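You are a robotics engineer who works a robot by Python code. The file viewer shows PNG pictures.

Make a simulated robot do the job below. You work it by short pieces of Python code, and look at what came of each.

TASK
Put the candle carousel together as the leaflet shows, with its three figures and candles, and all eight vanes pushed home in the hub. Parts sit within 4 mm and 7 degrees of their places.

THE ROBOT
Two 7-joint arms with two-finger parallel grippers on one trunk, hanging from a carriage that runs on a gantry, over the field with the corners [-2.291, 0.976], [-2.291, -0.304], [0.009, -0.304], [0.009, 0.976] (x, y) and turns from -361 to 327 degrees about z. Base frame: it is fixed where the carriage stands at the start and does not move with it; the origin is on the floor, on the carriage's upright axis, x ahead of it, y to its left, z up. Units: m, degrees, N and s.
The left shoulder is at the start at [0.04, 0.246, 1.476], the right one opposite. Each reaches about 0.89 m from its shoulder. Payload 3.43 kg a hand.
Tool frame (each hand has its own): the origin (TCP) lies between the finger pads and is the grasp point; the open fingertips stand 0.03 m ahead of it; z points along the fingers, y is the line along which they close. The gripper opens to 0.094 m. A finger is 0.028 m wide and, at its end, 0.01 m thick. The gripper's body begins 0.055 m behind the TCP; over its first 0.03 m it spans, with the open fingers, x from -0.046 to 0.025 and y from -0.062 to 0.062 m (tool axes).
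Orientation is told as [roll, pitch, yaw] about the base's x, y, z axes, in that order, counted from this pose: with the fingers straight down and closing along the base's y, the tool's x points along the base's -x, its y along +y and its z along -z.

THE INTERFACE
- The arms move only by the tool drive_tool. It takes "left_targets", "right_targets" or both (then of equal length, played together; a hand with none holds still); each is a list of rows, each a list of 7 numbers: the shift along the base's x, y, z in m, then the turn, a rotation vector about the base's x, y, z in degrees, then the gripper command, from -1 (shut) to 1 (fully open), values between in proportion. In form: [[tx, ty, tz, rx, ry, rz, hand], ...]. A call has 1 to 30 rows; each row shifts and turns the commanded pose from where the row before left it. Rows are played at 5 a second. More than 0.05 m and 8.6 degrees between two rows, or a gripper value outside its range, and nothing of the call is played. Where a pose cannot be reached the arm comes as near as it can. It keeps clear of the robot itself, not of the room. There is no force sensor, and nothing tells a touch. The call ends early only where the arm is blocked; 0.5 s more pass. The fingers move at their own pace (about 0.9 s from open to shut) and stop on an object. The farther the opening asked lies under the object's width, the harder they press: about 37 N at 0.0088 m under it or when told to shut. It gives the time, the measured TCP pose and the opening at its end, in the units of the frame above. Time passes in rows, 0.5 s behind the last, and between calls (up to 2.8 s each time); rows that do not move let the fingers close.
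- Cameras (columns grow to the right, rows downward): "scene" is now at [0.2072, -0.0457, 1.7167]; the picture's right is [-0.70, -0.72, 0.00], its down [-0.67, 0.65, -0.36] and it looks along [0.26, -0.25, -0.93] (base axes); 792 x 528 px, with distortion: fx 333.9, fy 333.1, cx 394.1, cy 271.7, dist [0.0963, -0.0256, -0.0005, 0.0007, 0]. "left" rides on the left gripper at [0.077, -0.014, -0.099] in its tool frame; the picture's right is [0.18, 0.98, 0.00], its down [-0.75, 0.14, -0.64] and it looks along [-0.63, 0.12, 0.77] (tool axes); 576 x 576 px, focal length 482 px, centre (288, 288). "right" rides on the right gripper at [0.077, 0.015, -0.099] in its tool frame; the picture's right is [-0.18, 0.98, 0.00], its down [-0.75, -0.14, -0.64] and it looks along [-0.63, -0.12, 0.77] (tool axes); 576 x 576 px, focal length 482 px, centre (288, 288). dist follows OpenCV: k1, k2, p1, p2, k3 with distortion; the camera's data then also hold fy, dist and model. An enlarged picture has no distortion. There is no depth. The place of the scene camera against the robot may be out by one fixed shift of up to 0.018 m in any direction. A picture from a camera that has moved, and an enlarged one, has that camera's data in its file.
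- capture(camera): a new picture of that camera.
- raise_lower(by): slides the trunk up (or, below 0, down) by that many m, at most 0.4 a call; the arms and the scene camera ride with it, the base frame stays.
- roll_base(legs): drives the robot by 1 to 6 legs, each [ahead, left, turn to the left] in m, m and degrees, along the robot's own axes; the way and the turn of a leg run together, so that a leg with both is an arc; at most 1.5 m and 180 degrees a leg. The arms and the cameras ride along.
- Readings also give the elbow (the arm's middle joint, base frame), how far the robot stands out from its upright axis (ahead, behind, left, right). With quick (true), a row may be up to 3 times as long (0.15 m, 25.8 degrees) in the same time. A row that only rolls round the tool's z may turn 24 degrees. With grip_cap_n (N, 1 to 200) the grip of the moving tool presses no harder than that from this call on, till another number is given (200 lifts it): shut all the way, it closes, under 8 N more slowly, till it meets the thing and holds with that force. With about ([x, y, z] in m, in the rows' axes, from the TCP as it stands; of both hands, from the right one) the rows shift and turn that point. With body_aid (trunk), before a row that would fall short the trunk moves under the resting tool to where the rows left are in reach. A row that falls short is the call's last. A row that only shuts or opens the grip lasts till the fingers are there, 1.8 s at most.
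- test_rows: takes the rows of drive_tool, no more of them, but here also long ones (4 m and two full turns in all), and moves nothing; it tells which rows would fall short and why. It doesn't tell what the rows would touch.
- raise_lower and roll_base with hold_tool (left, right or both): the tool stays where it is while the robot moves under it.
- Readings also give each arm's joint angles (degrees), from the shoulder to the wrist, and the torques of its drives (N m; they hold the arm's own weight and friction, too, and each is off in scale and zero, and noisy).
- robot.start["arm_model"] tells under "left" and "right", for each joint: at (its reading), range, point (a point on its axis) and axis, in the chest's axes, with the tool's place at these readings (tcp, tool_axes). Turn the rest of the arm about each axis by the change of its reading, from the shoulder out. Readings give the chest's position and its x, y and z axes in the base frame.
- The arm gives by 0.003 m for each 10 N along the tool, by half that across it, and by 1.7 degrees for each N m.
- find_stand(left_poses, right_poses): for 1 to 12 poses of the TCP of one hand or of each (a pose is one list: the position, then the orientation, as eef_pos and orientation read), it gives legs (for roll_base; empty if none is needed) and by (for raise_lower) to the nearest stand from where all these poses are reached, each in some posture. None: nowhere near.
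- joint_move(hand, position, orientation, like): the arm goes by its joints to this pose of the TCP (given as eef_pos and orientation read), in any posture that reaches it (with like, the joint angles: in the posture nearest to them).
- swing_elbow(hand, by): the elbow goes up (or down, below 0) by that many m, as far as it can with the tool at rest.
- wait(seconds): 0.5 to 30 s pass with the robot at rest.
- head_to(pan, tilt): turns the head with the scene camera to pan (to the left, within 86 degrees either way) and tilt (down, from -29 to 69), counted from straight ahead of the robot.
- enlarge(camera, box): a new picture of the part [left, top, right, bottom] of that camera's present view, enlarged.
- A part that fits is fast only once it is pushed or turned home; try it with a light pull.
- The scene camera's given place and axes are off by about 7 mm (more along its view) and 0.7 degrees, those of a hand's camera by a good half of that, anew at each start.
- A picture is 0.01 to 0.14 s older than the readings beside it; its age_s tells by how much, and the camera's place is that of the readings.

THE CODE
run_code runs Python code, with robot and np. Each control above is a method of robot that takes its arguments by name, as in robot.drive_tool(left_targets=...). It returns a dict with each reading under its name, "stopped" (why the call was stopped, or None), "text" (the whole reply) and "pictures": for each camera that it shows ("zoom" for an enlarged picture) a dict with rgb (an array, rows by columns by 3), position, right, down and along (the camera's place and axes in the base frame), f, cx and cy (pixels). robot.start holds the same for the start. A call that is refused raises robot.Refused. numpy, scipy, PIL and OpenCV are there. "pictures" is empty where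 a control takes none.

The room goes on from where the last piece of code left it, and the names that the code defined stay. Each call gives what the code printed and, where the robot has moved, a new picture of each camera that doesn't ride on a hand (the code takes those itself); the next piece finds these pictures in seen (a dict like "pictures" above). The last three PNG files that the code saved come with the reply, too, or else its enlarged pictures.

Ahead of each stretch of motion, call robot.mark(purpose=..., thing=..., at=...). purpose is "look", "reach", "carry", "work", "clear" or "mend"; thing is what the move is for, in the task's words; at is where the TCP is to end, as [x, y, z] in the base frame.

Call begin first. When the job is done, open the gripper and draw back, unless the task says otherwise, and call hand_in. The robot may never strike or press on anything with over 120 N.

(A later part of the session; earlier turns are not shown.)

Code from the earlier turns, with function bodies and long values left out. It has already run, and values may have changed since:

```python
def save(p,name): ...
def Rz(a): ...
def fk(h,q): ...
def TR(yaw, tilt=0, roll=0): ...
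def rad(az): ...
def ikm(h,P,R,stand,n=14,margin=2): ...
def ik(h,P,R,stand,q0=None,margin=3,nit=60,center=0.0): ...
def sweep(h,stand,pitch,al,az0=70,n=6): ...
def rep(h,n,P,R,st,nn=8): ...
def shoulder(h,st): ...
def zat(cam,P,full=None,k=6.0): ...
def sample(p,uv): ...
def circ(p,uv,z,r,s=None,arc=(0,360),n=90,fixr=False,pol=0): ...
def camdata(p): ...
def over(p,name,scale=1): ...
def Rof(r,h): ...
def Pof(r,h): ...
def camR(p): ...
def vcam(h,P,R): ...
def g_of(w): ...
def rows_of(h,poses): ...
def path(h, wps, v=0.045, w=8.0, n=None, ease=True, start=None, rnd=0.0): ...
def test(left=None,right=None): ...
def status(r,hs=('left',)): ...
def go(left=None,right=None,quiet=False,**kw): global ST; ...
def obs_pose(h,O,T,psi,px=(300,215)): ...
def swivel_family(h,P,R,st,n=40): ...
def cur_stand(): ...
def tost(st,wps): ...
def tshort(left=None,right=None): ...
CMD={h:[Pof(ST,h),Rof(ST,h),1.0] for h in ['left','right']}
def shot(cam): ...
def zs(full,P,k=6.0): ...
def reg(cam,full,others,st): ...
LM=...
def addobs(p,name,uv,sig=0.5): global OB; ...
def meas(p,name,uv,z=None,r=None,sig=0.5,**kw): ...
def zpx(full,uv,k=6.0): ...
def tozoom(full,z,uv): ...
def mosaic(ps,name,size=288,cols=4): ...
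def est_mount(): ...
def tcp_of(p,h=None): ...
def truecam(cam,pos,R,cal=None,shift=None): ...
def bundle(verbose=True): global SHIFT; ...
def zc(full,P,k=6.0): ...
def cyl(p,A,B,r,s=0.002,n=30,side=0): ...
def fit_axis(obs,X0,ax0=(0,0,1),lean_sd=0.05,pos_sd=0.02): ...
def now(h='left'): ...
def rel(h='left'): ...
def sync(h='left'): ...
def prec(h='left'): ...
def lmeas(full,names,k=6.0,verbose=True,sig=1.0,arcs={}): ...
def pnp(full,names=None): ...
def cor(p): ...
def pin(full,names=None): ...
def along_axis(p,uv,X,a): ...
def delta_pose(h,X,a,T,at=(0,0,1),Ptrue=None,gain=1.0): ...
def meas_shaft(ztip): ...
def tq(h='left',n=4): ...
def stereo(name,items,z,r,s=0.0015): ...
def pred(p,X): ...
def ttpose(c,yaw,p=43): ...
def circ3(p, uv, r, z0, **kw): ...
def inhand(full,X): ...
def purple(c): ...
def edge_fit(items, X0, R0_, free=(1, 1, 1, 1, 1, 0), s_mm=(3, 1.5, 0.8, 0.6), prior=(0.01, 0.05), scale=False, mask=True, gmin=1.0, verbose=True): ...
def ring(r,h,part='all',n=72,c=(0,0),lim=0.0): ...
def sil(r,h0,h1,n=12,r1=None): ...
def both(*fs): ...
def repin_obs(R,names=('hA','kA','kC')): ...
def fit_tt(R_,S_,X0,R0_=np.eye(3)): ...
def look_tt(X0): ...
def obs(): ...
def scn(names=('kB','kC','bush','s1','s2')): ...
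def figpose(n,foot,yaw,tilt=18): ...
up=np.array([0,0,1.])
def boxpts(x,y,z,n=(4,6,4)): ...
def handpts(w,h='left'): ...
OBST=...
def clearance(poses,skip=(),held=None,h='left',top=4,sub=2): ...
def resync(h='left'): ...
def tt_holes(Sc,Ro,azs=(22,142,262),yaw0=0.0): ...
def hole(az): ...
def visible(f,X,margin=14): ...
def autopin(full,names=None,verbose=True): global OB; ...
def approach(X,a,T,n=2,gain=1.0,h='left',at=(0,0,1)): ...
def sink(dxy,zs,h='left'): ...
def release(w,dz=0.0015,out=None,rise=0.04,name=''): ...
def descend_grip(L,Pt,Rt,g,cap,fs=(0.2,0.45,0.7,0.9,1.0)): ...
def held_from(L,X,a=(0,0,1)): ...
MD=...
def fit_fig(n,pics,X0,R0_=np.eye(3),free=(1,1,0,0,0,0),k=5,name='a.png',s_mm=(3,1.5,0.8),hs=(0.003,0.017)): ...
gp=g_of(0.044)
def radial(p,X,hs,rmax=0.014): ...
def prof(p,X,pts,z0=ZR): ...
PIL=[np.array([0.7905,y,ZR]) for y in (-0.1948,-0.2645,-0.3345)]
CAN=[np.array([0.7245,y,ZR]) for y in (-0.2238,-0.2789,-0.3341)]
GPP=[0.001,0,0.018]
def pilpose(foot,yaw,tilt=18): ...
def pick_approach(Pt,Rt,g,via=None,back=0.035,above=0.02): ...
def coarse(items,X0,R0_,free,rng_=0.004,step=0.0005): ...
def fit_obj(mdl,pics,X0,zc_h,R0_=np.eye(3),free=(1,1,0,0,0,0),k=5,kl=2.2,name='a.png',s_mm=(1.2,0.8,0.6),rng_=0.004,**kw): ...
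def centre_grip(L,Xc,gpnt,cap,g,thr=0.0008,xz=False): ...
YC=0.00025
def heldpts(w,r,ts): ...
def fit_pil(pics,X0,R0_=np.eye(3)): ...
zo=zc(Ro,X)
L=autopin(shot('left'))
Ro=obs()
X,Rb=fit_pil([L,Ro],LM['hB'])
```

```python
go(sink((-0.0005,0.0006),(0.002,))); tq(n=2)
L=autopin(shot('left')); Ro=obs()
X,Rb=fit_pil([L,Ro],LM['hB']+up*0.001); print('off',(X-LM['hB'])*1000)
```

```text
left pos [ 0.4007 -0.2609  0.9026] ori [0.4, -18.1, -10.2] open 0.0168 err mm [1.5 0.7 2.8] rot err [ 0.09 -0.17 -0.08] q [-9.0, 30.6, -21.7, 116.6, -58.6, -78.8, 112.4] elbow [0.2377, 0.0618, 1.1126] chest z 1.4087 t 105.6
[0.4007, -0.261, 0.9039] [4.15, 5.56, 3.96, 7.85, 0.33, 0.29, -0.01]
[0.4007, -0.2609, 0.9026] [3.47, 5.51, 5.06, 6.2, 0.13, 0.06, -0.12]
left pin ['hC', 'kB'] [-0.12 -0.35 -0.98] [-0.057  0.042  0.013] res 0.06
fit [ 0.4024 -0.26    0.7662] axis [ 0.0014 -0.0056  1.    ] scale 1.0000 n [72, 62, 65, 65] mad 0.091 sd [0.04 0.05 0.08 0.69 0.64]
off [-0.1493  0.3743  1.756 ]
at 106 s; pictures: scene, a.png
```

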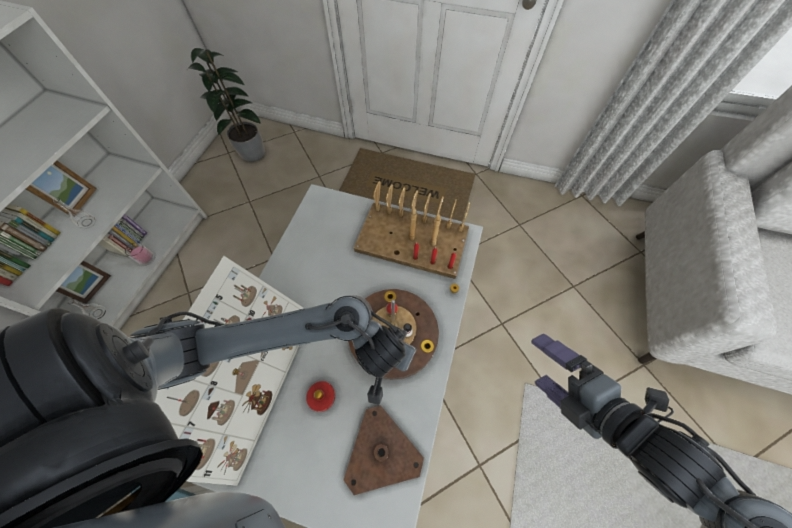

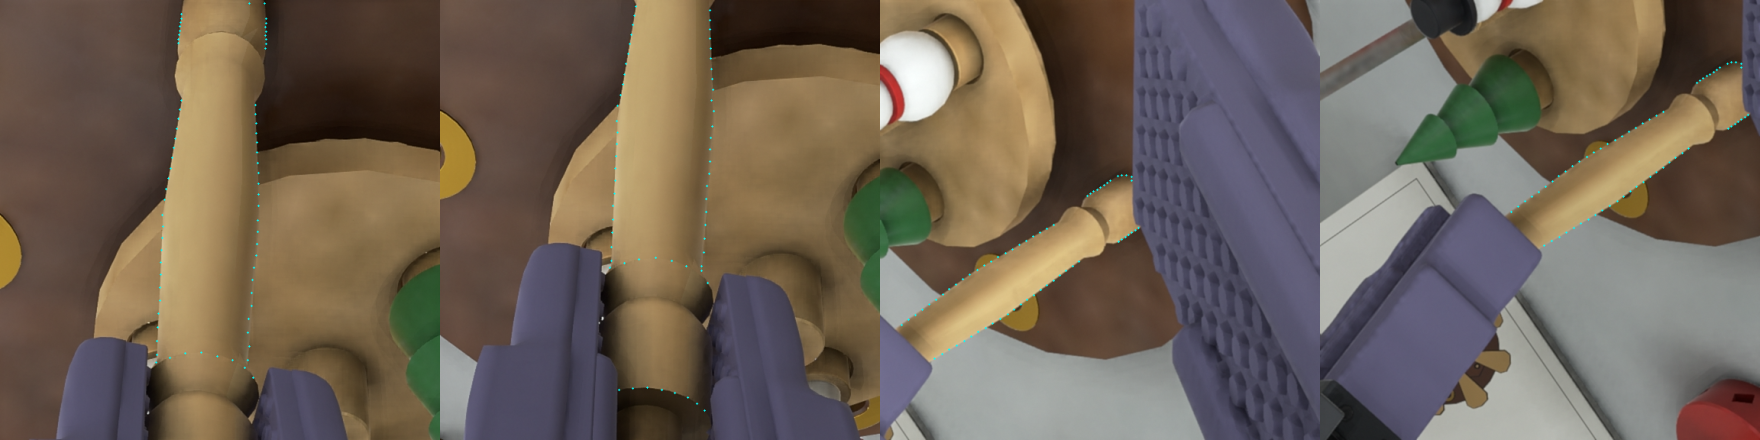

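```python
ZB=0.766
OBST['pB']=(*LM['hB'][:2],0.0095,0.912)
p1=release(0.040,dz=0,out=up*0.95+rad(170)*0.3,rise=0.05)
Pt,Rt=pilpose(PIL[1]+[0.0012,0.0008,0],-10)
CM=CMD['left']; CMD['left']=list(p1[-1]); p2=pick_approach(Pt,Rt,gp,via=[((0.43,-0.325,0.975),Rt,gp),((0.53,-0.335,0.975),Rt,gp),((0.66,-0.28,0.95),Rt,gp)]); CMD['left']=CM
print(tshort(p1+p2),clearance(p1+p2,top=6,held=dict(w=0.02)),len(p2))
def run_pick(p1,p2,prev,thing):
    robot.mark(purpose='clear',thing=prev,at=[float(x) for x in p1[-1][0]]); go(p1,quiet=True)
    robot.mark(purpose='reach',thing=thing,at=[float(x) for x in p2[-1][0]]); go(p2)
```

```text
every row is in reach pB 9 (finger, row 0); p1 12 (finger, row 17); p0 17 (finger, row 18); tree 29 (finger, row 0); v5_0 30 (finger, row 18); v4_0 33 (finger, row 18) 15
at 106 s; pictures: scene
```

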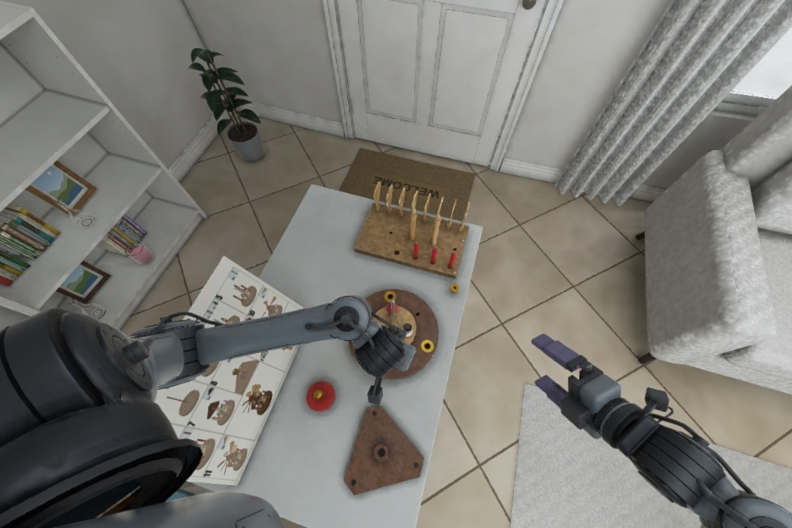

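```python
run_pick(p1,p2,'pillar','pillar'); L=shot('left')
X,_=fit_obj(MD['pil'](),[L],PIL[1],0.115); print('in hand',inhand(L,X+up*0.123)*1000)
Ro=obs(); Sc=autopin(shot('scene'))
XB,RB=fit_obj(MD['pilfull'],[Ro,Sc],np.r_[LM['hB'][:2],ZB],[0.09],free=(1,1,1,1,1,0),k=4,rng_=0,name='b.png'); print((XB-LM['hB'])*1000)
```

```text
left pos [ 0.7889 -0.2623  0.9   ] ori [0.1, -17.9, -10.1] open 0.0437 err mm [ 1.7  0.6 -0.4] rot err [ 0.11  0.08 -0.07] q [42.6, 22.4, -13.0, 36.0, -33.7, -54.3, 52.1] elbow [0.4304, -0.1072, 1.1982] chest z 1.41 t 110.7
fit [ 0.7925 -0.2633  0.76  ] axis [0. 0. 1.] scale 1.0000 n [44] mad 0.196 sd [0.1  0.06]
in hand [ 0.1706 -0.4971 20.0488]
scene pin ['hA', 'hC', 'kA', 'kB', 'kC', 'bush', 's1', 's2', 's4'] [0.02 0.39 0.23] [-0.026  0.002 -0.001] res 0.34
fit [ 0.4024 -0.2603  0.7662] axis [-0.0005 -0.0011  1.    ] scale 1.0000 n [115, 133] mad 0.117 sd [0.04 0.04 0.07 0.54 0.49]
[-0.1277  0.1285  1.6962]
at 111 s; pictures: scene, a.png, b.png
```

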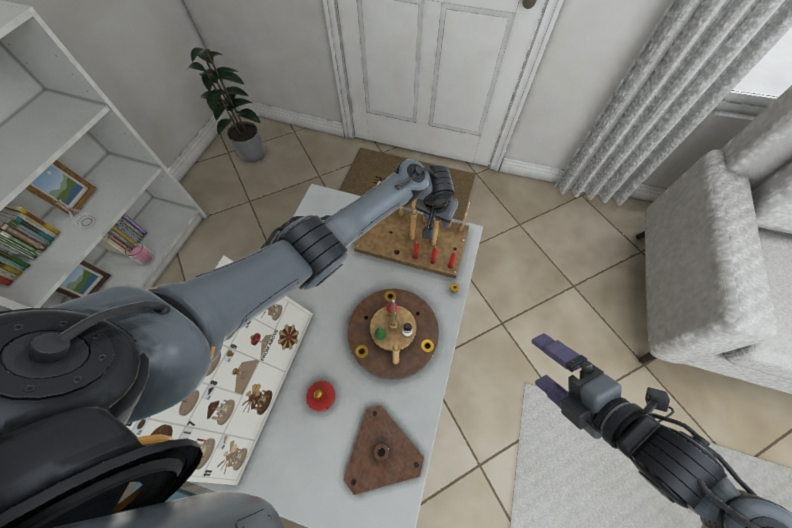

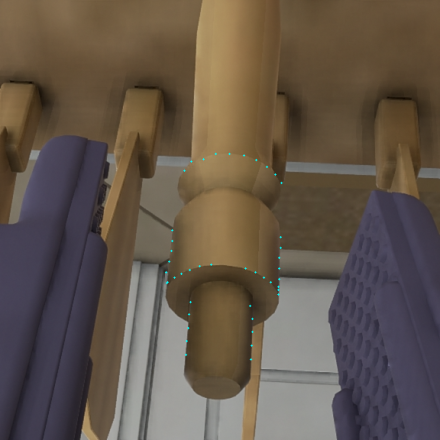

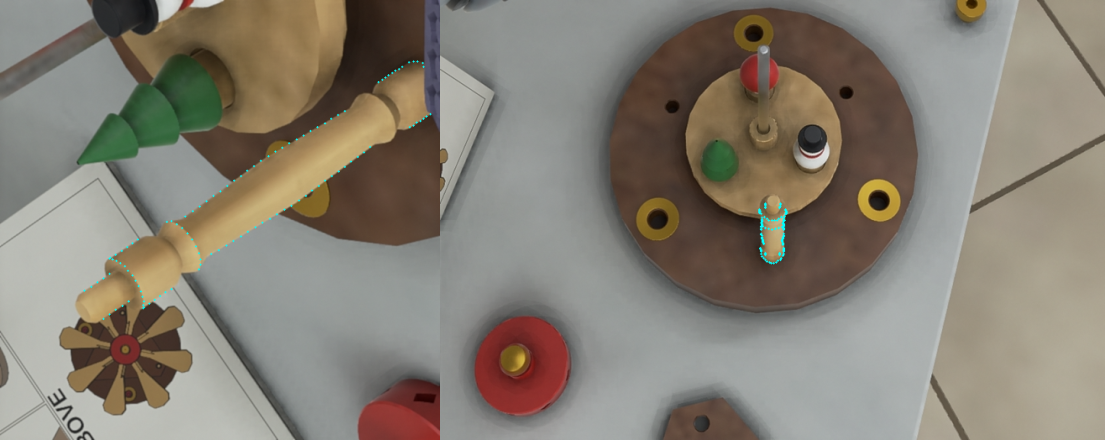

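```python
centre_grip(L,X+up*0.123,GPP,22,gp)
L=shot('left'); X,_=fit_obj(MD['pil'](),[L],X,0.115,rng_=0.002); print('in hand',inhand(L,X+up*0.123)*1000)
HELD=held_from(L,X); resync(); Pg,Rg=CMD['left'][0].copy(),CMD['left'][1]; del OBST['p1']
hp=heldpts(0.017,0.009,np.arange(-0.008,0.11,0.008))
HA=np.r_[LM['hA'][:2],ZB]
Rh=TR(-12,18); Ph=HA+up*0.024-Rh@HELD['p']
robot.mark(purpose='carry',thing='pillar',at=[float(x) for x in Ph-up*0.024])
p=path('left',[(Pg+up*0.028,Rg,-1)],n=3,ease=False)
p+=path('left',[(Pg+[-0.018,0,0.10],Rg,-1),(Pg+[-0.05,-0.003,0.125],Rg,-1),(Pg+[-0.10,-0.01,0.122],Rg,-1),(Ph+[0.04,-0.012,0.02],Rh,-1)],v=0.04,ease=False,start=p[-1])
p+=path('left',[(Ph,Rh,-1)],start=p[-1],n=4)
print(clearance(p,held=hp,top=7,skip=('rack','table')),tshort(p),len(p))
```

```text
left pos [ 0.7888 -0.2622  0.8997] ori [0.1, -17.9, -10.1] open 0.0169 err mm [ 1.6  0.7 -0.7] rot err [ 0.11  0.08 -0.07] q [42.5, 22.4, -13.0, 36.1, -33.8, -54.3, 52.1] elbow [0.4309, -0.1051, 1.197] chest z 1.41 t 112.1
fit [ 0.7936 -0.2617  0.76  ] axis [0. 0. 1.] scale 1.0000 n [17] mad 0.178 sd [0.15 0.09]
in hand [-0.7865  1.292  20.1327]
base 7 (held, row 14); tt 13 (held, row 14); c1 18 (held, row 6); shaft 22 (body, row 14); v5_0 29 (finger, row 0); p0 30 (finger, row 0); c0 36 (held, row 6) every row is in reach 15
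at 112 s; pictures: scene, a.png
```

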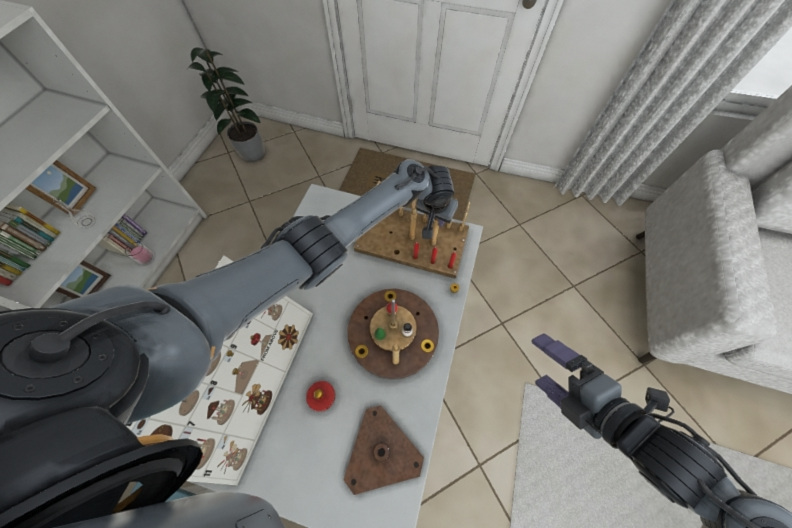

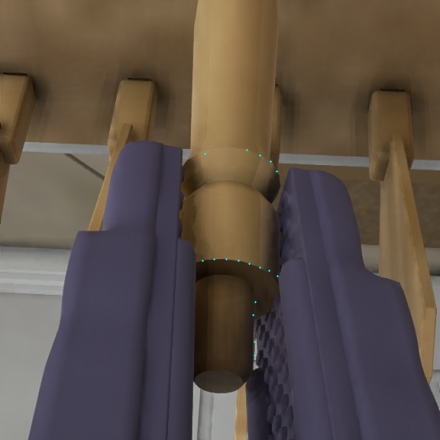

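```python
go(p); L=autopin(shot('left')); Ro=obs()
P,R=tcp_of(L); X0=P+R@(HELD['p']-[0,0.001,0]); print((X0-HA)*1000)
X,Rb=fit_pil([L,Ro],X0); print('off',(X-HA)*1000,'tip',(X-Rb[:,2]*0.016-HA)*1000)
```

```text
left pos [ 0.5383 -0.278   0.934 ] ori [-0.4, -18.1, -11.8] open 0.0167 err mm [-0.7  1.6  2.1] rot err [-0.39 -0.02  0.08] q [1.5, 11.8, 3.6, 101.7, -61.1, -82.7, 80.2] elbow [0.2382, -0.0467, 1.0808] chest z 1.4108 t 115.5
left pin ['kA', 'bush', 's1'] [-0.67 -0.24 -0.06] [-0.029  0.068  0.012] res 0.2
[-0.6648 -0.0139 24.9821]
fit [ 0.5411 -0.2799  0.7935] axis [-0.0017  0.0108  0.9999] scale 1.0000 n [74, 63, 86, 60] mad 0.061 sd [0.04 0.04 0.08 0.58 0.66]
off [-5.1222  0.2116 27.5071] tip [-5.0944  0.0383 11.508 ]
at 115 s; pictures: scene, a.png
```

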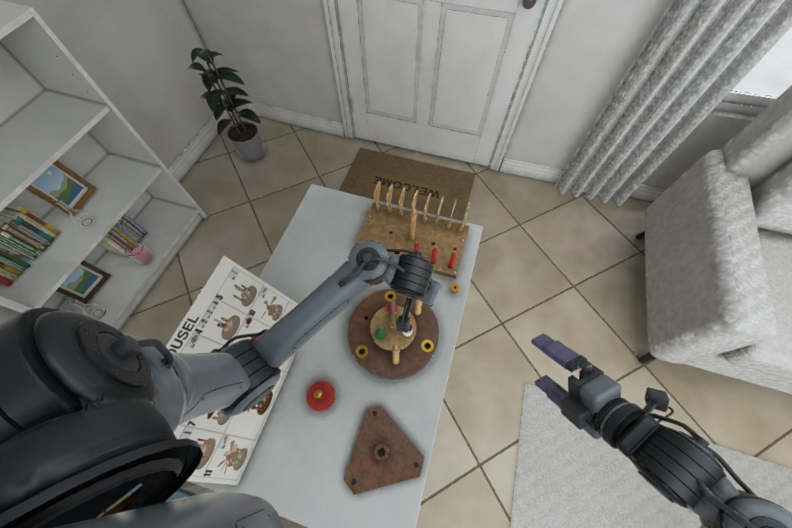

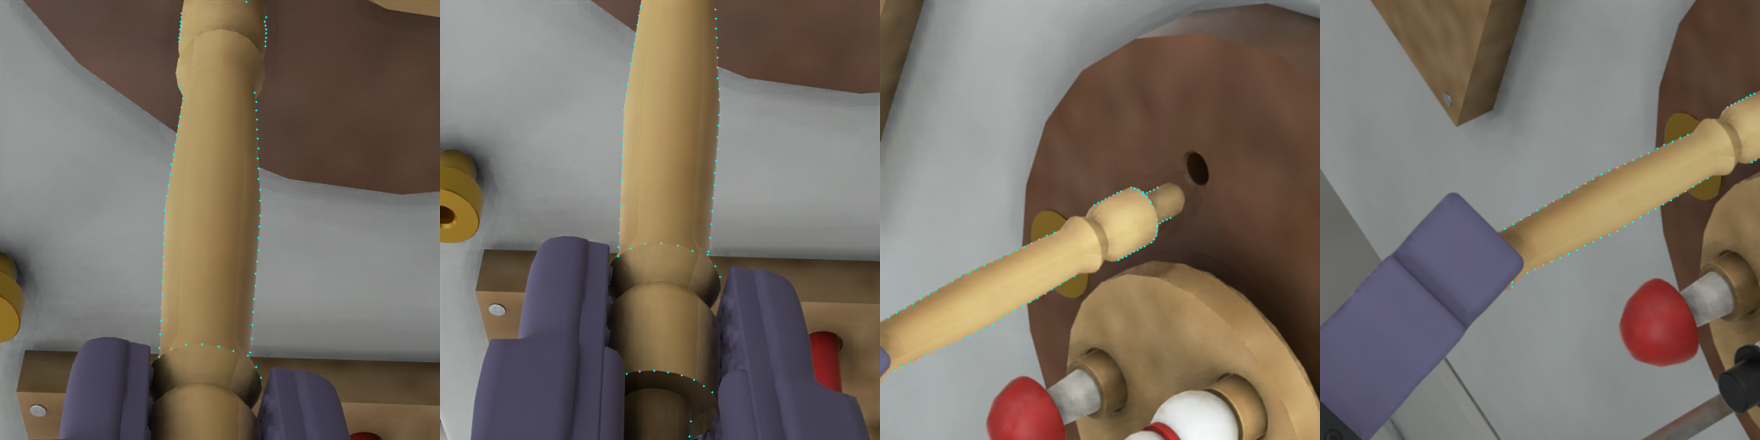

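```python
go(approach(X,Rb[:,2],HA+up*0.0185)); L=autopin(shot('left')); Ro=obs()
X,Rb=fit_pil([L,Ro],HA+up*0.0185); tip=(X-Rb[:,2]*0.016-HA); print('off',(X-HA)*1000,'tip',tip*1000)
```

```text
left pos [ 0.544  -0.28    0.9222] ori [0.3, -17.8, -12.0] open 0.0167 err mm [-0.4  1.3 -0.7] rot err [-0.3   0.04  0.09] q [2.7, 14.3, 0.3, 99.1, -58.3, -81.0, 80.6] elbow [0.2486, -0.0381, 1.0831] chest z 1.4108 t 116.4
left pin ['kA', 'bush', 's1'] [-0.97 -0.34  0.04] [-0.086  0.032  0.081] res 0.24
fit [ 0.5458 -0.2801  0.7837] axis [ 0.0029 -0.004   1.    ] scale 1.0000 n [73, 64, 84, 60] mad 0.064 sd [0.04 0.04 0.07 0.6  0.63]
off [-0.4255  0.0584 17.7072] tip [-0.4721  0.1221  1.7073]
at 116 s; pictures: scene, a.png
```

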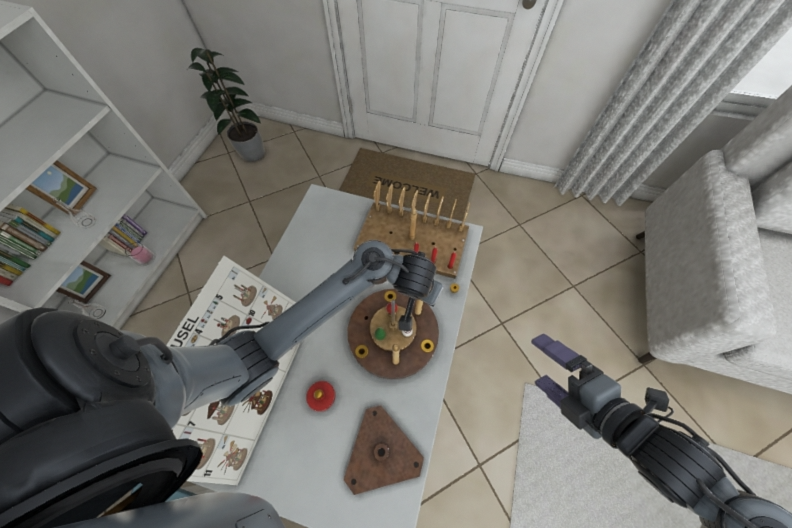

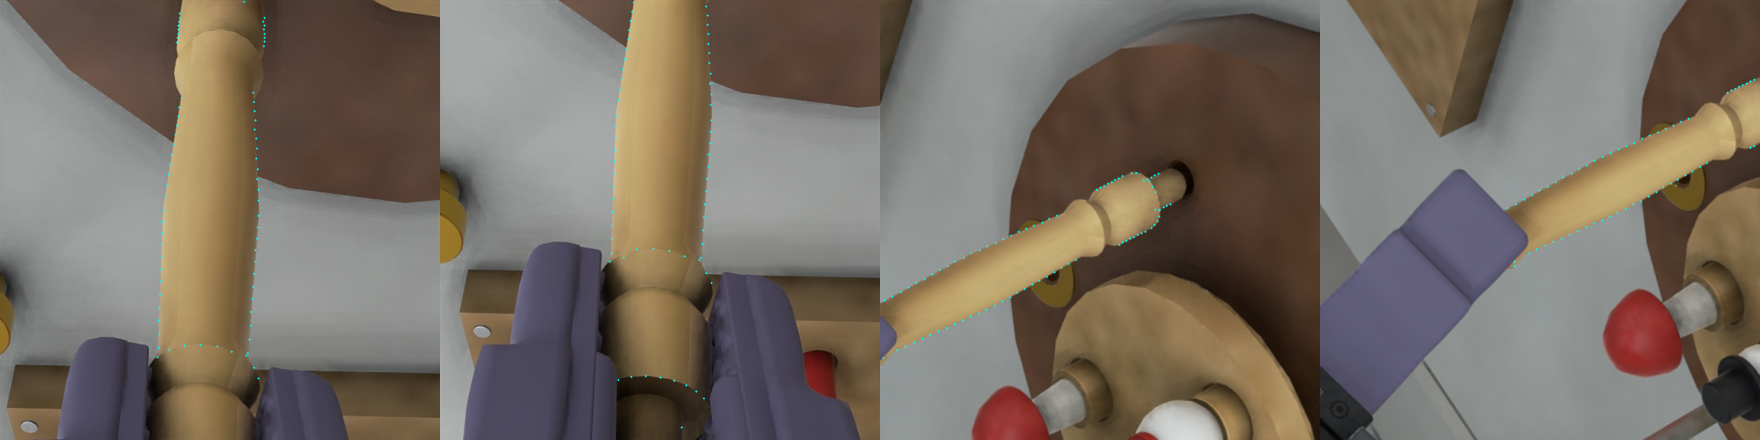

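```python
go(sink(-tip[:2]*0.8,(0.002,0.006,0.011,0.016,0.0192))); tq(n=2)
L=autopin(shot('left')); Ro=obs()
X,Rb=fit_pil([L,Ro],HA); print('off',(X-HA)*1000)
OBST['pA']=(*HA[:2],0.0095,0.912)
p1=release(0.040,dz=0,out=up*0.97+rad(-20)*0.2,rise=0.05)
Pt,Rt=pilpose(PIL[0]+[0.0005,0.0005,0],-5)
CM=CMD['left']; CMD['left']=list(p1[-1]); p2=pick_approach(Pt,Rt,gp,via=[((0.60,-0.27,0.965),TR(-10,18),gp),((0.68,-0.215,0.945),Rt,gp)]); CMD['left']=CM
print(tshort(p1+p2),clearance(p1+p2,top=6,held=dict(w=0.02)),len(p2))
```

```text
left pos [ 0.5445 -0.2813  0.9039] ori [0.4, -17.6, -12.0] open 0.0167 err mm [-0.3  0.1  0.2] rot err [-0.16  0.21  0.12] q [2.9, 18.3, -4.9, 96.9, -53.2, -77.1, 81.1] elbow [0.2621, -0.0244, 1.0905] chest z 1.4109 t 117.8
[0.544, -0.28, 0.9222] [9.16, 4.91, 3.78, 8.82, 0.39, 0.09, -0.09]
[0.5445, -0.2813, 0.9039] [8.61, 5.6, 4.19, 7.78, 0.45, 0.36, 0.0]
left pin ['kA'] [-0.43  0.41 -0.1 ] [0.016 0.022 0.02 ] res 0.01
fit [ 0.5461 -0.2808  0.7661] axis [ 0.0041 -0.0099  0.9999] scale 1.0000 n [74, 65, 86, 63] mad 0.051 sd [0.03 0.03 0.07 0.49 0.54]
off [-0.1433 -0.6734  0.0589]
every row is in reach pA 8 (finger, row 3); p0 12 (finger, row 13); shaft 20 (body, row 0); v3_0 31 (finger, row 13); v4_0 35 (finger, row 13); pB 39 (cam, row 0) 10
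at 118 s; pictures: scene, a.png
```

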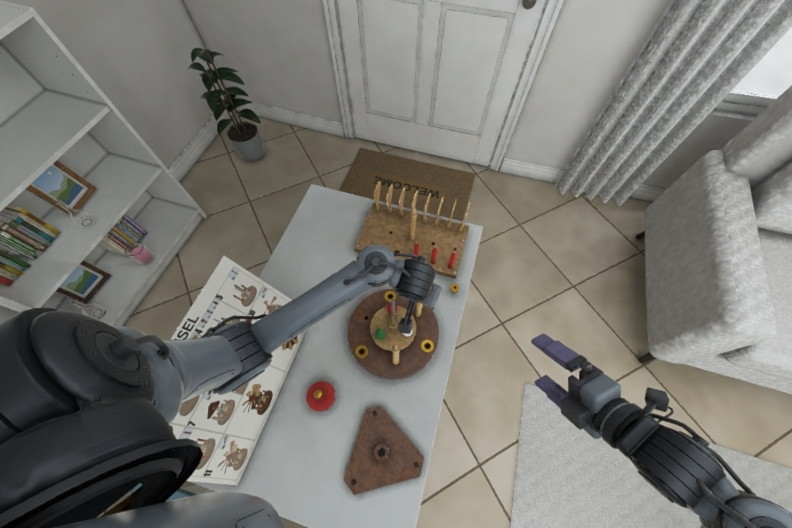

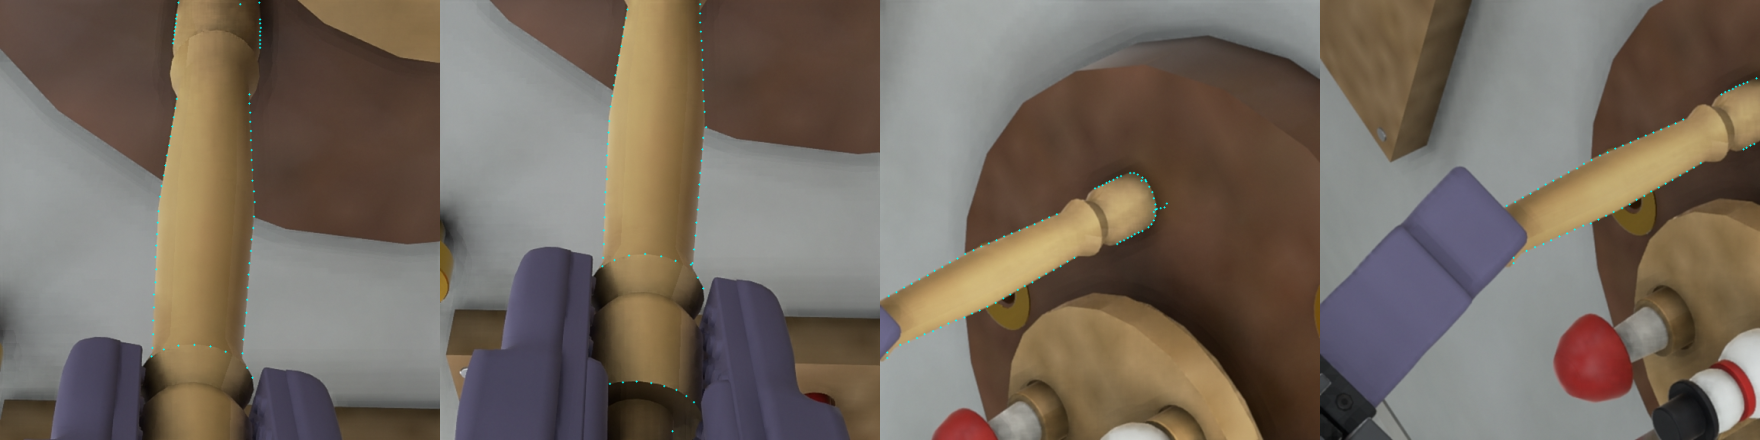

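```python
run_pick(p1,p2,'pillar','pillar'); L=shot('left')
X,_=fit_obj(MD['pil'](),[L],PIL[0],0.115); e=inhand(L,X+up*0.123); print('in hand',e*1000)
Ro=obs(); Sc=autopin(shot('scene'))
XA,RA=fit_obj(MD['pilfull'],[Ro,Sc],HA,[0.07],free=(1,1,1,1,1,0),k=3.3,rng_=0,name='b.png'); print((XA-HA)*1000)
```

```text
left pos [ 0.7867 -0.1934  0.9   ] ori [-0.2, -17.9, -4.8] open 0.044 err mm [ 0.3  0.5 -0.4] rot err [-0.18  0.12  0.14] q [35.8, 27.1, -5.9, 43.1, -36.9, -56.1, 54.8] elbow [0.4185, -0.0667, 1.1812] chest z 1.4103 t 121.9
fit [ 0.7919 -0.1919  0.76  ] axis [0. 0. 1.] scale 1.0000 n [43] mad 0.120 sd [0.1  0.05]
in hand [ 0.0843 -0.0713 18.5099]
scene pin ['hC', 'kA', 'kB', 'kC', 'bush', 's1', 's2', 's3', 's4'] [0.12 0.79 0.16] [-0.049  0.015 -0.015] res 0.31
fit [ 0.5461 -0.2805  0.766 ] axis [0.0002 0.002  1.    ] scale 1.0000 n [132, 132] mad 0.116 sd [0.04 0.06 0.06 0.77 0.49]
[-0.1661 -0.3337 -0.0355]
at 122 s; pictures: scene, a.png, b.png
```

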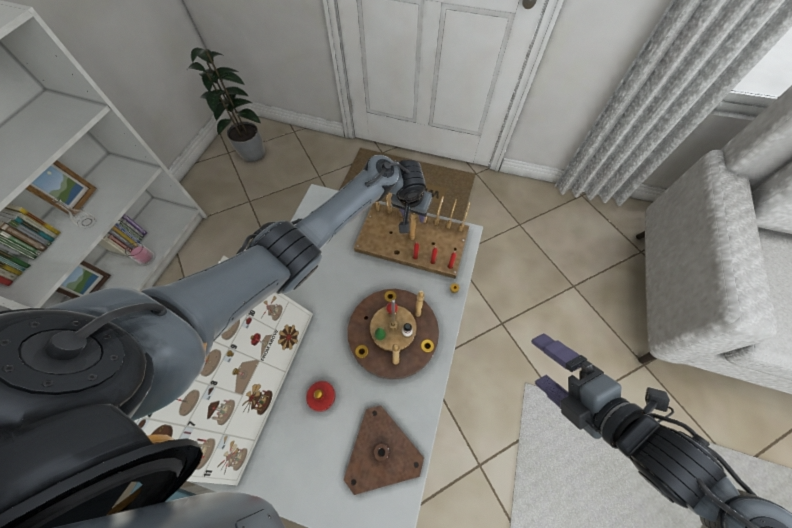

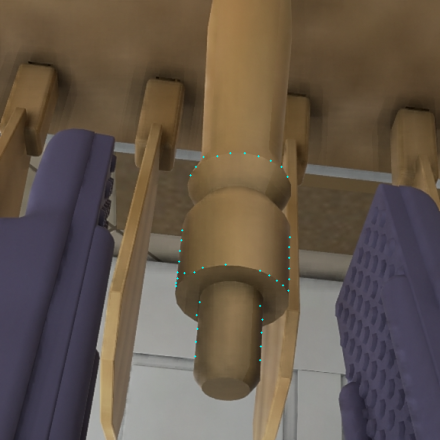

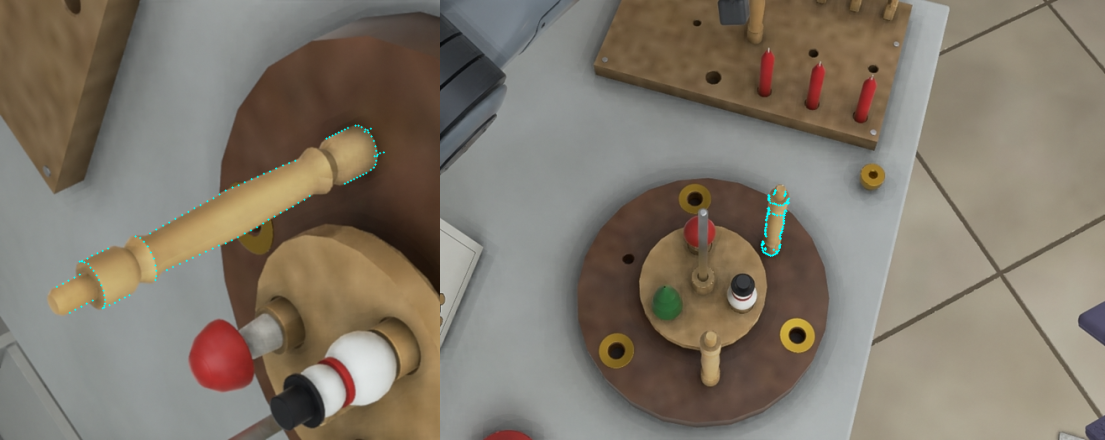

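```python
centre_grip(L,X+up*0.123,GPP,22,gp)
HELD=held_from(L,X); HELD['p']=HELD['p']+[0.0012,YC-e[1],-0.0025]; resync(); Pg,Rg=CMD['left'][0].copy(),CMD['left'][1]; del OBST['p0']
hp=heldpts(0.017,0.009,np.arange(-0.008,0.11,0.008))
HCc=np.r_[LM['hC'][:2],ZB]
Rh=TR(-30,18); Ph=HCc+up*0.024-Rh@HELD['p']
robot.mark(purpose='carry',thing='pillar',at=[float(x) for x in Ph-up*0.024])
p=path('left',[(Pg+up*0.028,Rg,-1)],n=3,ease=False)
p+=path('left',[(Pg+[-0.02,0.02,0.05],Rg,-1),((0.70,-0.145,0.955),TR(-12,18),-1),(Ph+[0.045,0.025,0.02],TR(-27,18),-1)],v=0.04,ease=False,start=p[-1])
p+=path('left',[(Ph,Rh,-1)],start=p[-1],n=4)
print(clearance(p,held=hp,top=7,skip=('rack','table')),tshort(p),len(p))
```

```text
left pos [ 0.7866 -0.1936  0.8999] ori [-0.2, -17.9, -4.9] open 0.0167 err mm [ 0.2  0.3 -0.5] rot err [-0.18  0.12  0.04] q [35.7, 27.1, -5.9, 43.2, -36.8, -56.1, 54.8] elbow [0.4185, -0.0667, 1.1812] chest z 1.4103 t 123.5
base 7 (held, row 13); tt 13 (held, row 13); shaft 31 (body, row 13); v3_0 32 (finger, row 0); v4_0 35 (finger, row 0); mush 48 (held, row 13); tree 49 (held, row 13) every row is in reach 14
at 124 s; pictures: scene
```

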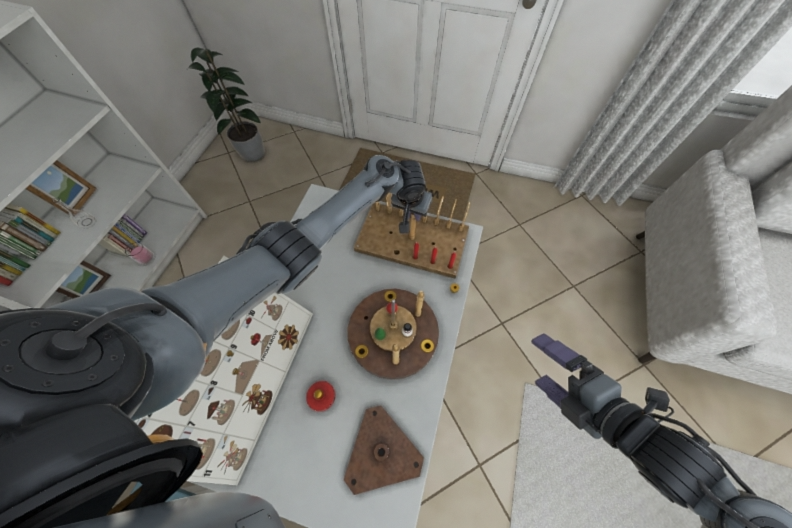

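```python
go(p); L=autopin(shot('left')); Ro=obs(); Sc=autopin(shot('scene'))
P,R=tcp_of(L); X0=P+R@HELD['p']; print((X0-HCc)*1000)
X,Rb=fit_pil([L,Ro],X0); print('off',(X-HCc)*1000,'tip',(X-Rb[:,2]*0.016-HCc)*1000); save(zc(Sc,HCc),'b.png')
```

```text
left pos [ 0.4872 -0.1474  0.9272] ori [0.0, -18.1, -29.8] open 0.0167 err mm [-0.9 -3.2 -1.4] rot err [-0.05 -0.09  0.2 ] q [-19.3, 40.3, 5.0, 115.9, -67.0, -52.8, 87.1] elbow [0.2366, 0.1327, 1.1564] chest z 1.4098 t 126.8
left pin ['s1', 's2'] [-0.29 -0.1  -0.99] [-0.063  0.081  0.038] res 0.06
scene pin ['kA', 'kB', 'kC', 'bush', 's1', 's2', 's3', 's4'] [-0.04  0.68  0.03] [-0.041  0.014 -0.015] res 0.4
[-0.9486 -2.1696 22.9505]
fit [ 0.4892 -0.1481  0.7885] axis [0.0013 0.0022 1.    ] scale 1.0000 n [74, 62, 81, 90] mad 0.085 sd [0.03 0.05 0.05 0.72 0.58]
off [-2.3968 -2.3242 22.4844] tip [-2.4184 -2.359   6.4845]
at 127 s; pictures: scene, a.png, b.png
```

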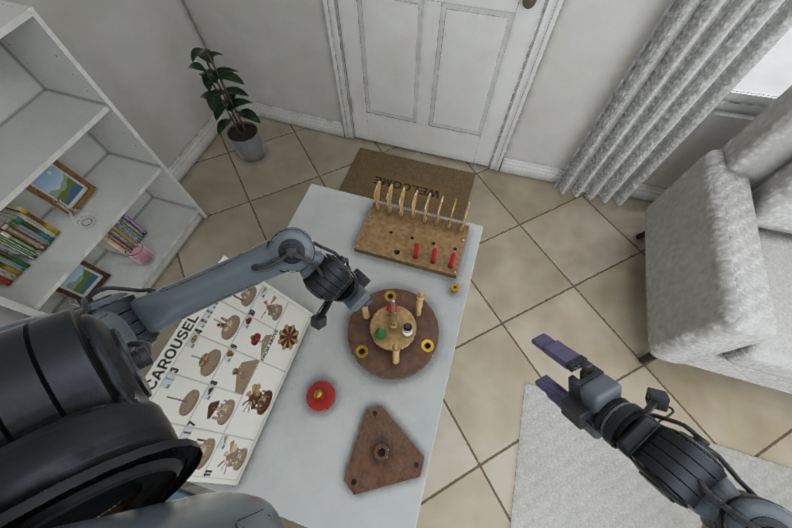

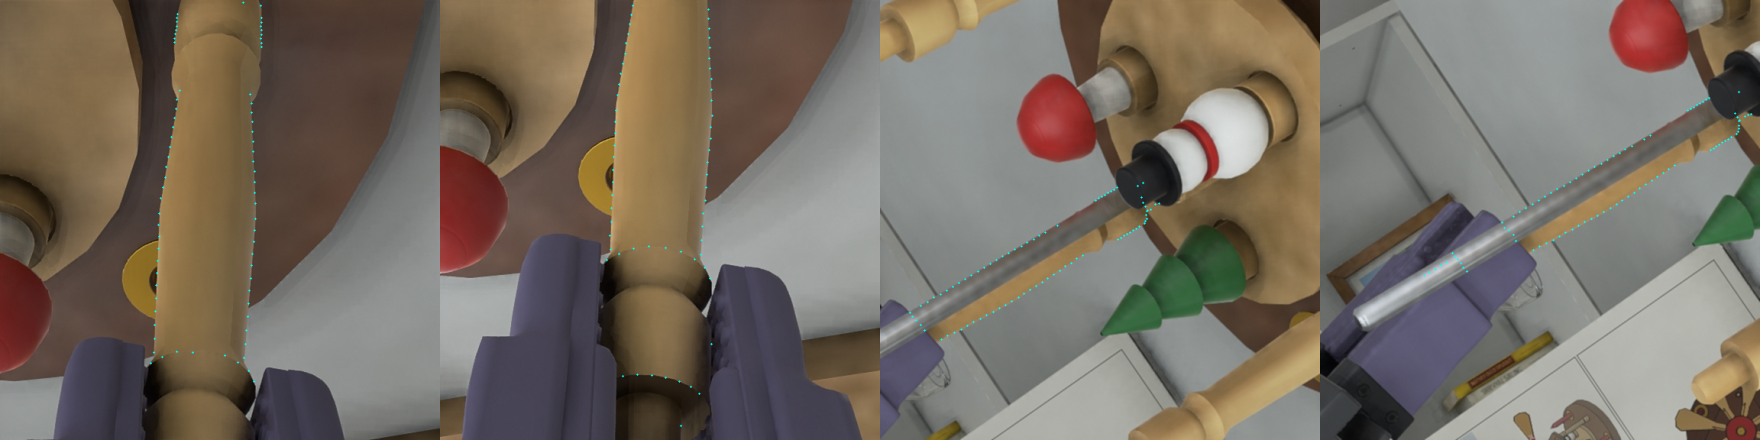

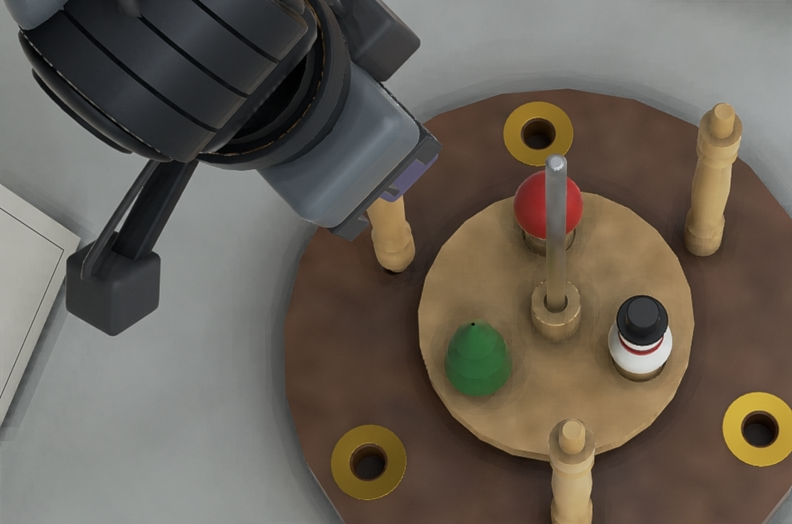

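```python
def one_side(mdl,sgn):
    def fn(X,R,p):
        P,T=mdl(X,R,p); v=R.T@(p['position']-X); w=np.array([-v[1],v[0],0]); m=sgn*(P@w)>0; return P[m],T[m]
    return fn
def fit_pilC(L,Ro,Sc,X0):
    foot=both(sil(0.009,0.002,0.013,10),ring(0.009,0.0,'near',n=40,lim=0.1),sil(0.0071,0.030,0.055,10,r1=0.008))
    items=[(zc(L,X0+up*0.015,2.5),MD['pilfull']),(zc(L,X0+up*0.09,2.5),MD['pilfull']),(zc(Ro,X0+up*0.06,4),one_side(both(sil(0.009,0.002,0.013,8),sil(0.0071,0.030,0.063,12,r1=0.00835),sil(0.00835,0.066,0.099,12,r1=0.0071)),-1)),(zc(Sc,X0),foot)]
    X,Rb=edge_fit(items,X0,np.eye(3),s_mm=(1.5,1,0.7)); mosaic([i[0] for i in items],'a.png',400); return X,Rb
X,Rb=fit_pilC(L,Ro,Sc,X); print('off',(X-HCc)*1000)
go(approach(X,Rb[:,2],HCc+up*0.0185)); L=autopin(shot('left')); Ro=obs(); Sc=autopin(shot('scene'))
X,Rb=fit_pilC(L,Ro,Sc,HCc+up*0.0185); tip=(X-Rb[:,2]*0.016-HCc); print('off',(X-HCc)*1000,'tip',tip*1000)
```

```text
fit [ 0.4901 -0.1485  0.7888] axis [-0.009   0.0077  0.9999] scale 1.0000 n [77, 63, 32, 58] mad 0.084 sd [0.06 0.03 0.12 0.63 1.06]
off [-1.4901 -2.7934 22.8339]
left pos [ 0.49  -0.144  0.923] ori [-0.1, -17.4, -29.8] open 0.0167 err mm [-0.8 -1.5 -1.3] rot err [-0.22  0.05  0.17] q [-18.7, 40.5, 4.8, 114.5, -67.4, -52.3, 86.8] elbow [0.239, 0.131, 1.1541] chest z 1.4098 t 127.6
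left pin ['s1', 's2', 's3'] [ 1.44 -0.01 -1.14] [-0.068  0.01   0.044] res 0.09
scene pin ['kA', 'kB', 'kC', 'bush', 's1', 's2', 's3', 's4'] [ 0.02  0.85 -0.14] [-0.051  0.005 -0.02 ] res 0.36
fit [ 0.4913 -0.1452  0.7851] axis [0.0017 0.0019 1.    ] scale 1.0000 n [78, 63, 31, 58] mad 0.086 sd [0.06 0.03 0.11 0.66 1.11]
off [-0.3292  0.5726 19.1303] tip [-0.3565  0.5416  3.1304]
at 128 s; pictures: scene, a.png
```

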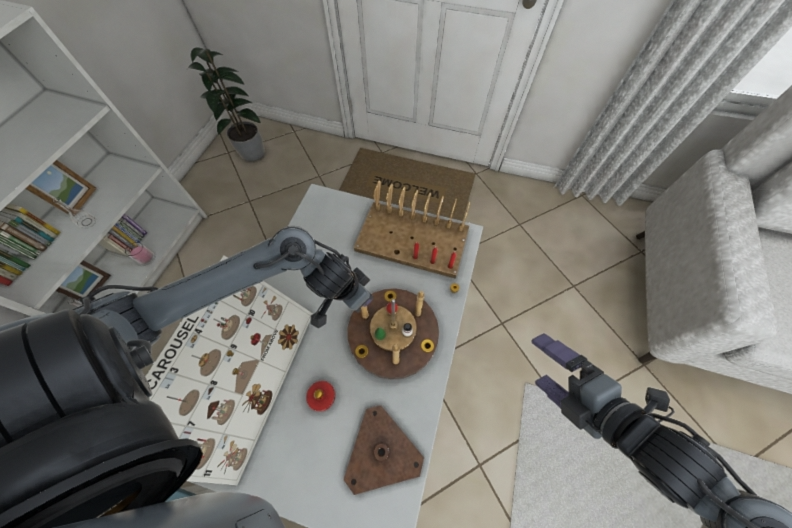

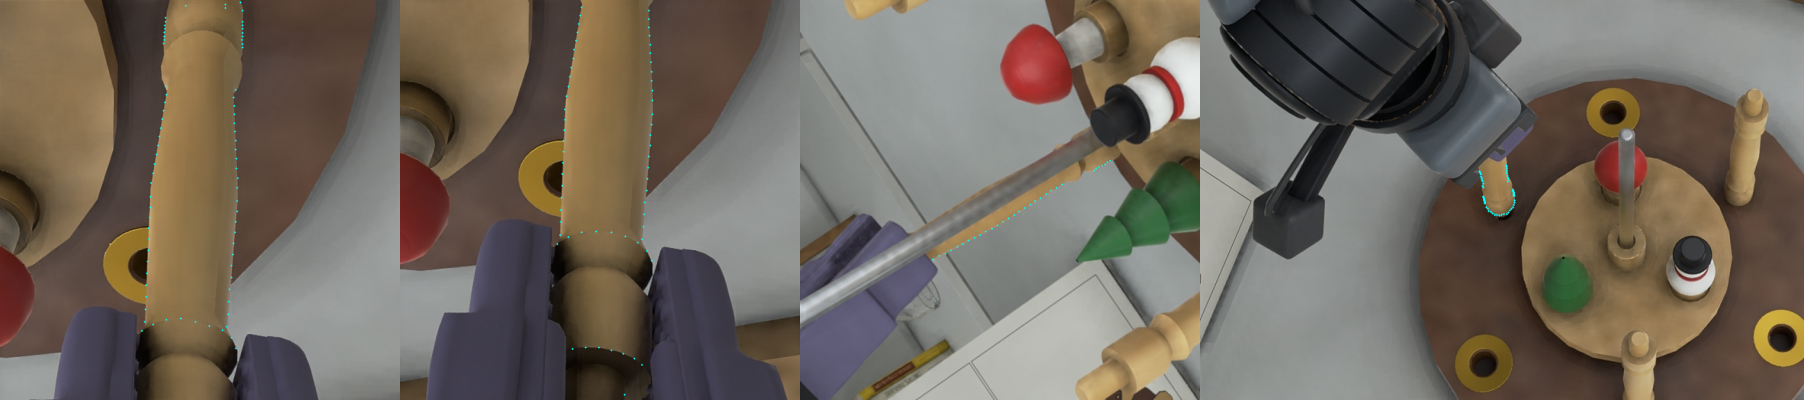

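```python
go(sink(-tip[:2]*0.8,(0.003,0.007,0.012,0.017,0.0205))); tq(n=2)
L=autopin(shot('left')); Ro=obs(); Sc=autopin(shot('scene'))
X,Rb=fit_pilC(L,Ro,Sc,HCc); print('off',(X-HCc)*1000)
OBST['pC']=(*HCc[:2],0.0095,0.912); gc=g_of(0.036)
def canpose(ref,yaw,tilt=12):
    R=TR(yaw,tilt); return np.array(ref)+up*0.058-R@GPP,R
for n in ['kA','kB','kC']:
    s=n
    for yaw in [-158,-130,-110,-90,-60,-38,-10,15,40,60,82]:
        P,R=canpose(LM[n],yaw); CM=CMD['left']; CMD['left']=[P+up*0.03,R,gc]; s+=f' | {yaw}: '+clearance([(P,R,gc)],top=1).split(',')[0]; CMD['left']=CM
    print(s)
```

```text
left pos [ 0.4897 -0.143   0.9041] ori [-0.2, -17.5, -29.7] open 0.0167 err mm [-1.4 -0.1  0.3] rot err [-0.36  0.01  0.24] q [-20.0, 39.8, 3.6, 112.0, -60.5, -51.7, 80.4] elbow [0.2315, 0.1319, 1.1562] chest z 1.4098 t 129.1
[0.49, -0.144, 0.923] [3.54, 11.34, 7.36, 7.11, 0.47, 0.0, -0.03]
[0.4897, -0.143, 0.9041] [3.66, 10.97, 6.97, 6.26, 0.34, -0.24, -0.08]
left pin ['s1', 's2', 's3'] [ 0.79 -0.13 -1.02] [-0.097  0.025  0.031] res 0.08
scene pin ['kA', 'kB', 'kC', 'bush', 's1', 's2', 's3', 's4'] [-0.03  0.8  -0.06] [-0.047  0.004 -0.02 ] res 0.3
fit [ 0.4921 -0.1449  0.7655] axis [0.0023 0.0107 0.9999] scale 1.0000 n [81, 63, 28, 58] mad 0.067 sd [0.05 0.03 0.13 0.67 1.13]
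off [ 0.4883  0.8018 -0.4508]
kA | -158: mush 31 (finger | -130: mush 21 (finger | -110: mush 13 (finger | -90: mush 6 (finger | -60: mush 8 (finger | -38: pC -13 (cam | -10: shaft 11 (cam | 15: shaft -23 (cam | 40: pA 10 (cam | 60: pA -12 (cam | 82: pA 2 (cam
kB | -158: pA -13 (cam | -130: shaft 11 (cam | -110: shaft -22 (cam | -90: shaft -1 (cam | -60: pB -12 (cam | -38: pB 1 (cam | -10: snow 10 (finger | 15: snow 8 (finger | 40: snow 16 (finger | 60: pB 23 (body | 82: tt 32 (finger
kC | -158: pC 2 (cam | -130: tree 8 (finger | -110: tree 6 (finger | -90: tree 11 (finger | -60: pC 24 (body | -38: tree 32 (finger | -10: tree 21 (finger | 15: tree 11 (finger | 40: tree 7 (finger | 60: tree 8 (finger | 82: pB -13 (cam
at 129 s; pictures: scene, a.png
```

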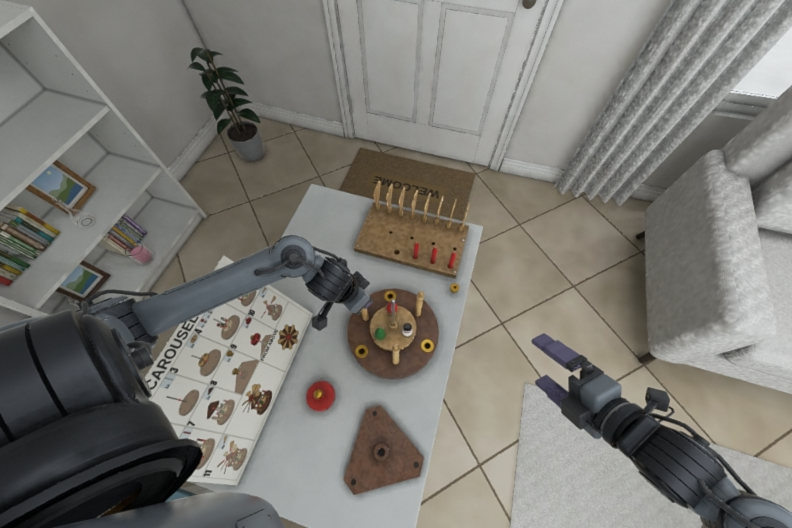

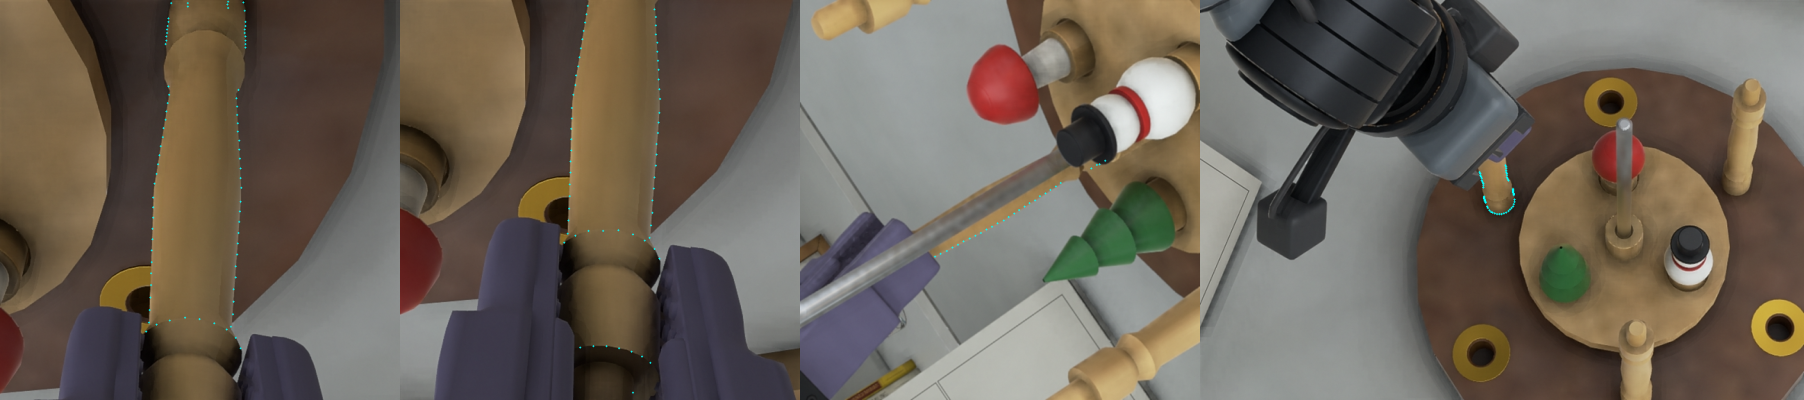

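```python
KA,KB,KC=[LM[n].copy() for n in ('kA','kB','kC')]
p1=release(0.040,dz=0,out=up*0.97+rad(120)*0.2,rise=0.05)
c0=canpose(CAN[0],-25); c1=canpose(CAN[1],-45); c2=canpose(CAN[2],0); kc=canpose(KC,-38); ka=canpose(KA,-135); kb=canpose(KB,62)
W=[p1[-1],((0.62,-0.15,0.92),c0[1],0),(*c0,0),(c0[0]+up*0.06,c0[1],0),((0.52,-0.075,0.93),kc[1],0),(kc[0]+up*0.03,kc[1],0),(*kc,0),(kc[0]+[0,0.04,0.1],kc[1],0),((0.6,-0.12,0.96),c1[1],0),(*c1,0),(c1[0]+up*0.06,c1[1],0),(*ka,0),(ka[0]+[0.03,0,0.09],ka[1],0),(c2[0]+up*0.1,c2[1],0),(*c2,0),(c2[0]+up*0.06,c2[1],0),((0.56,-0.38,0.92),TR(45,12),0),(*kb,0)]
print(tshort(W))
CM=CMD['left']; CMD['left']=list(p1[-1]); p2=pick_approach(*c0,gc,via=[((0.56,-0.12,0.96),TR(-30,15),gp),((0.67,-0.185,0.915),c0[1],gc)],back=0.015,above=0.045); CMD['left']=CM
print(tshort(p1+p2),clearance(p1+p2,top=6,held=dict(w=0.02)),len(p2))
```

```text
every row is in reach
every row is in reach pC 5 (finger, row 3); c1 10 (finger, row 14); c0 11 (finger, row 12); shaft 27 (body, row 0); tree 32 (finger, row 0); mush 41 (finger, row 0) 11
at 129 s; pictures: scene
```

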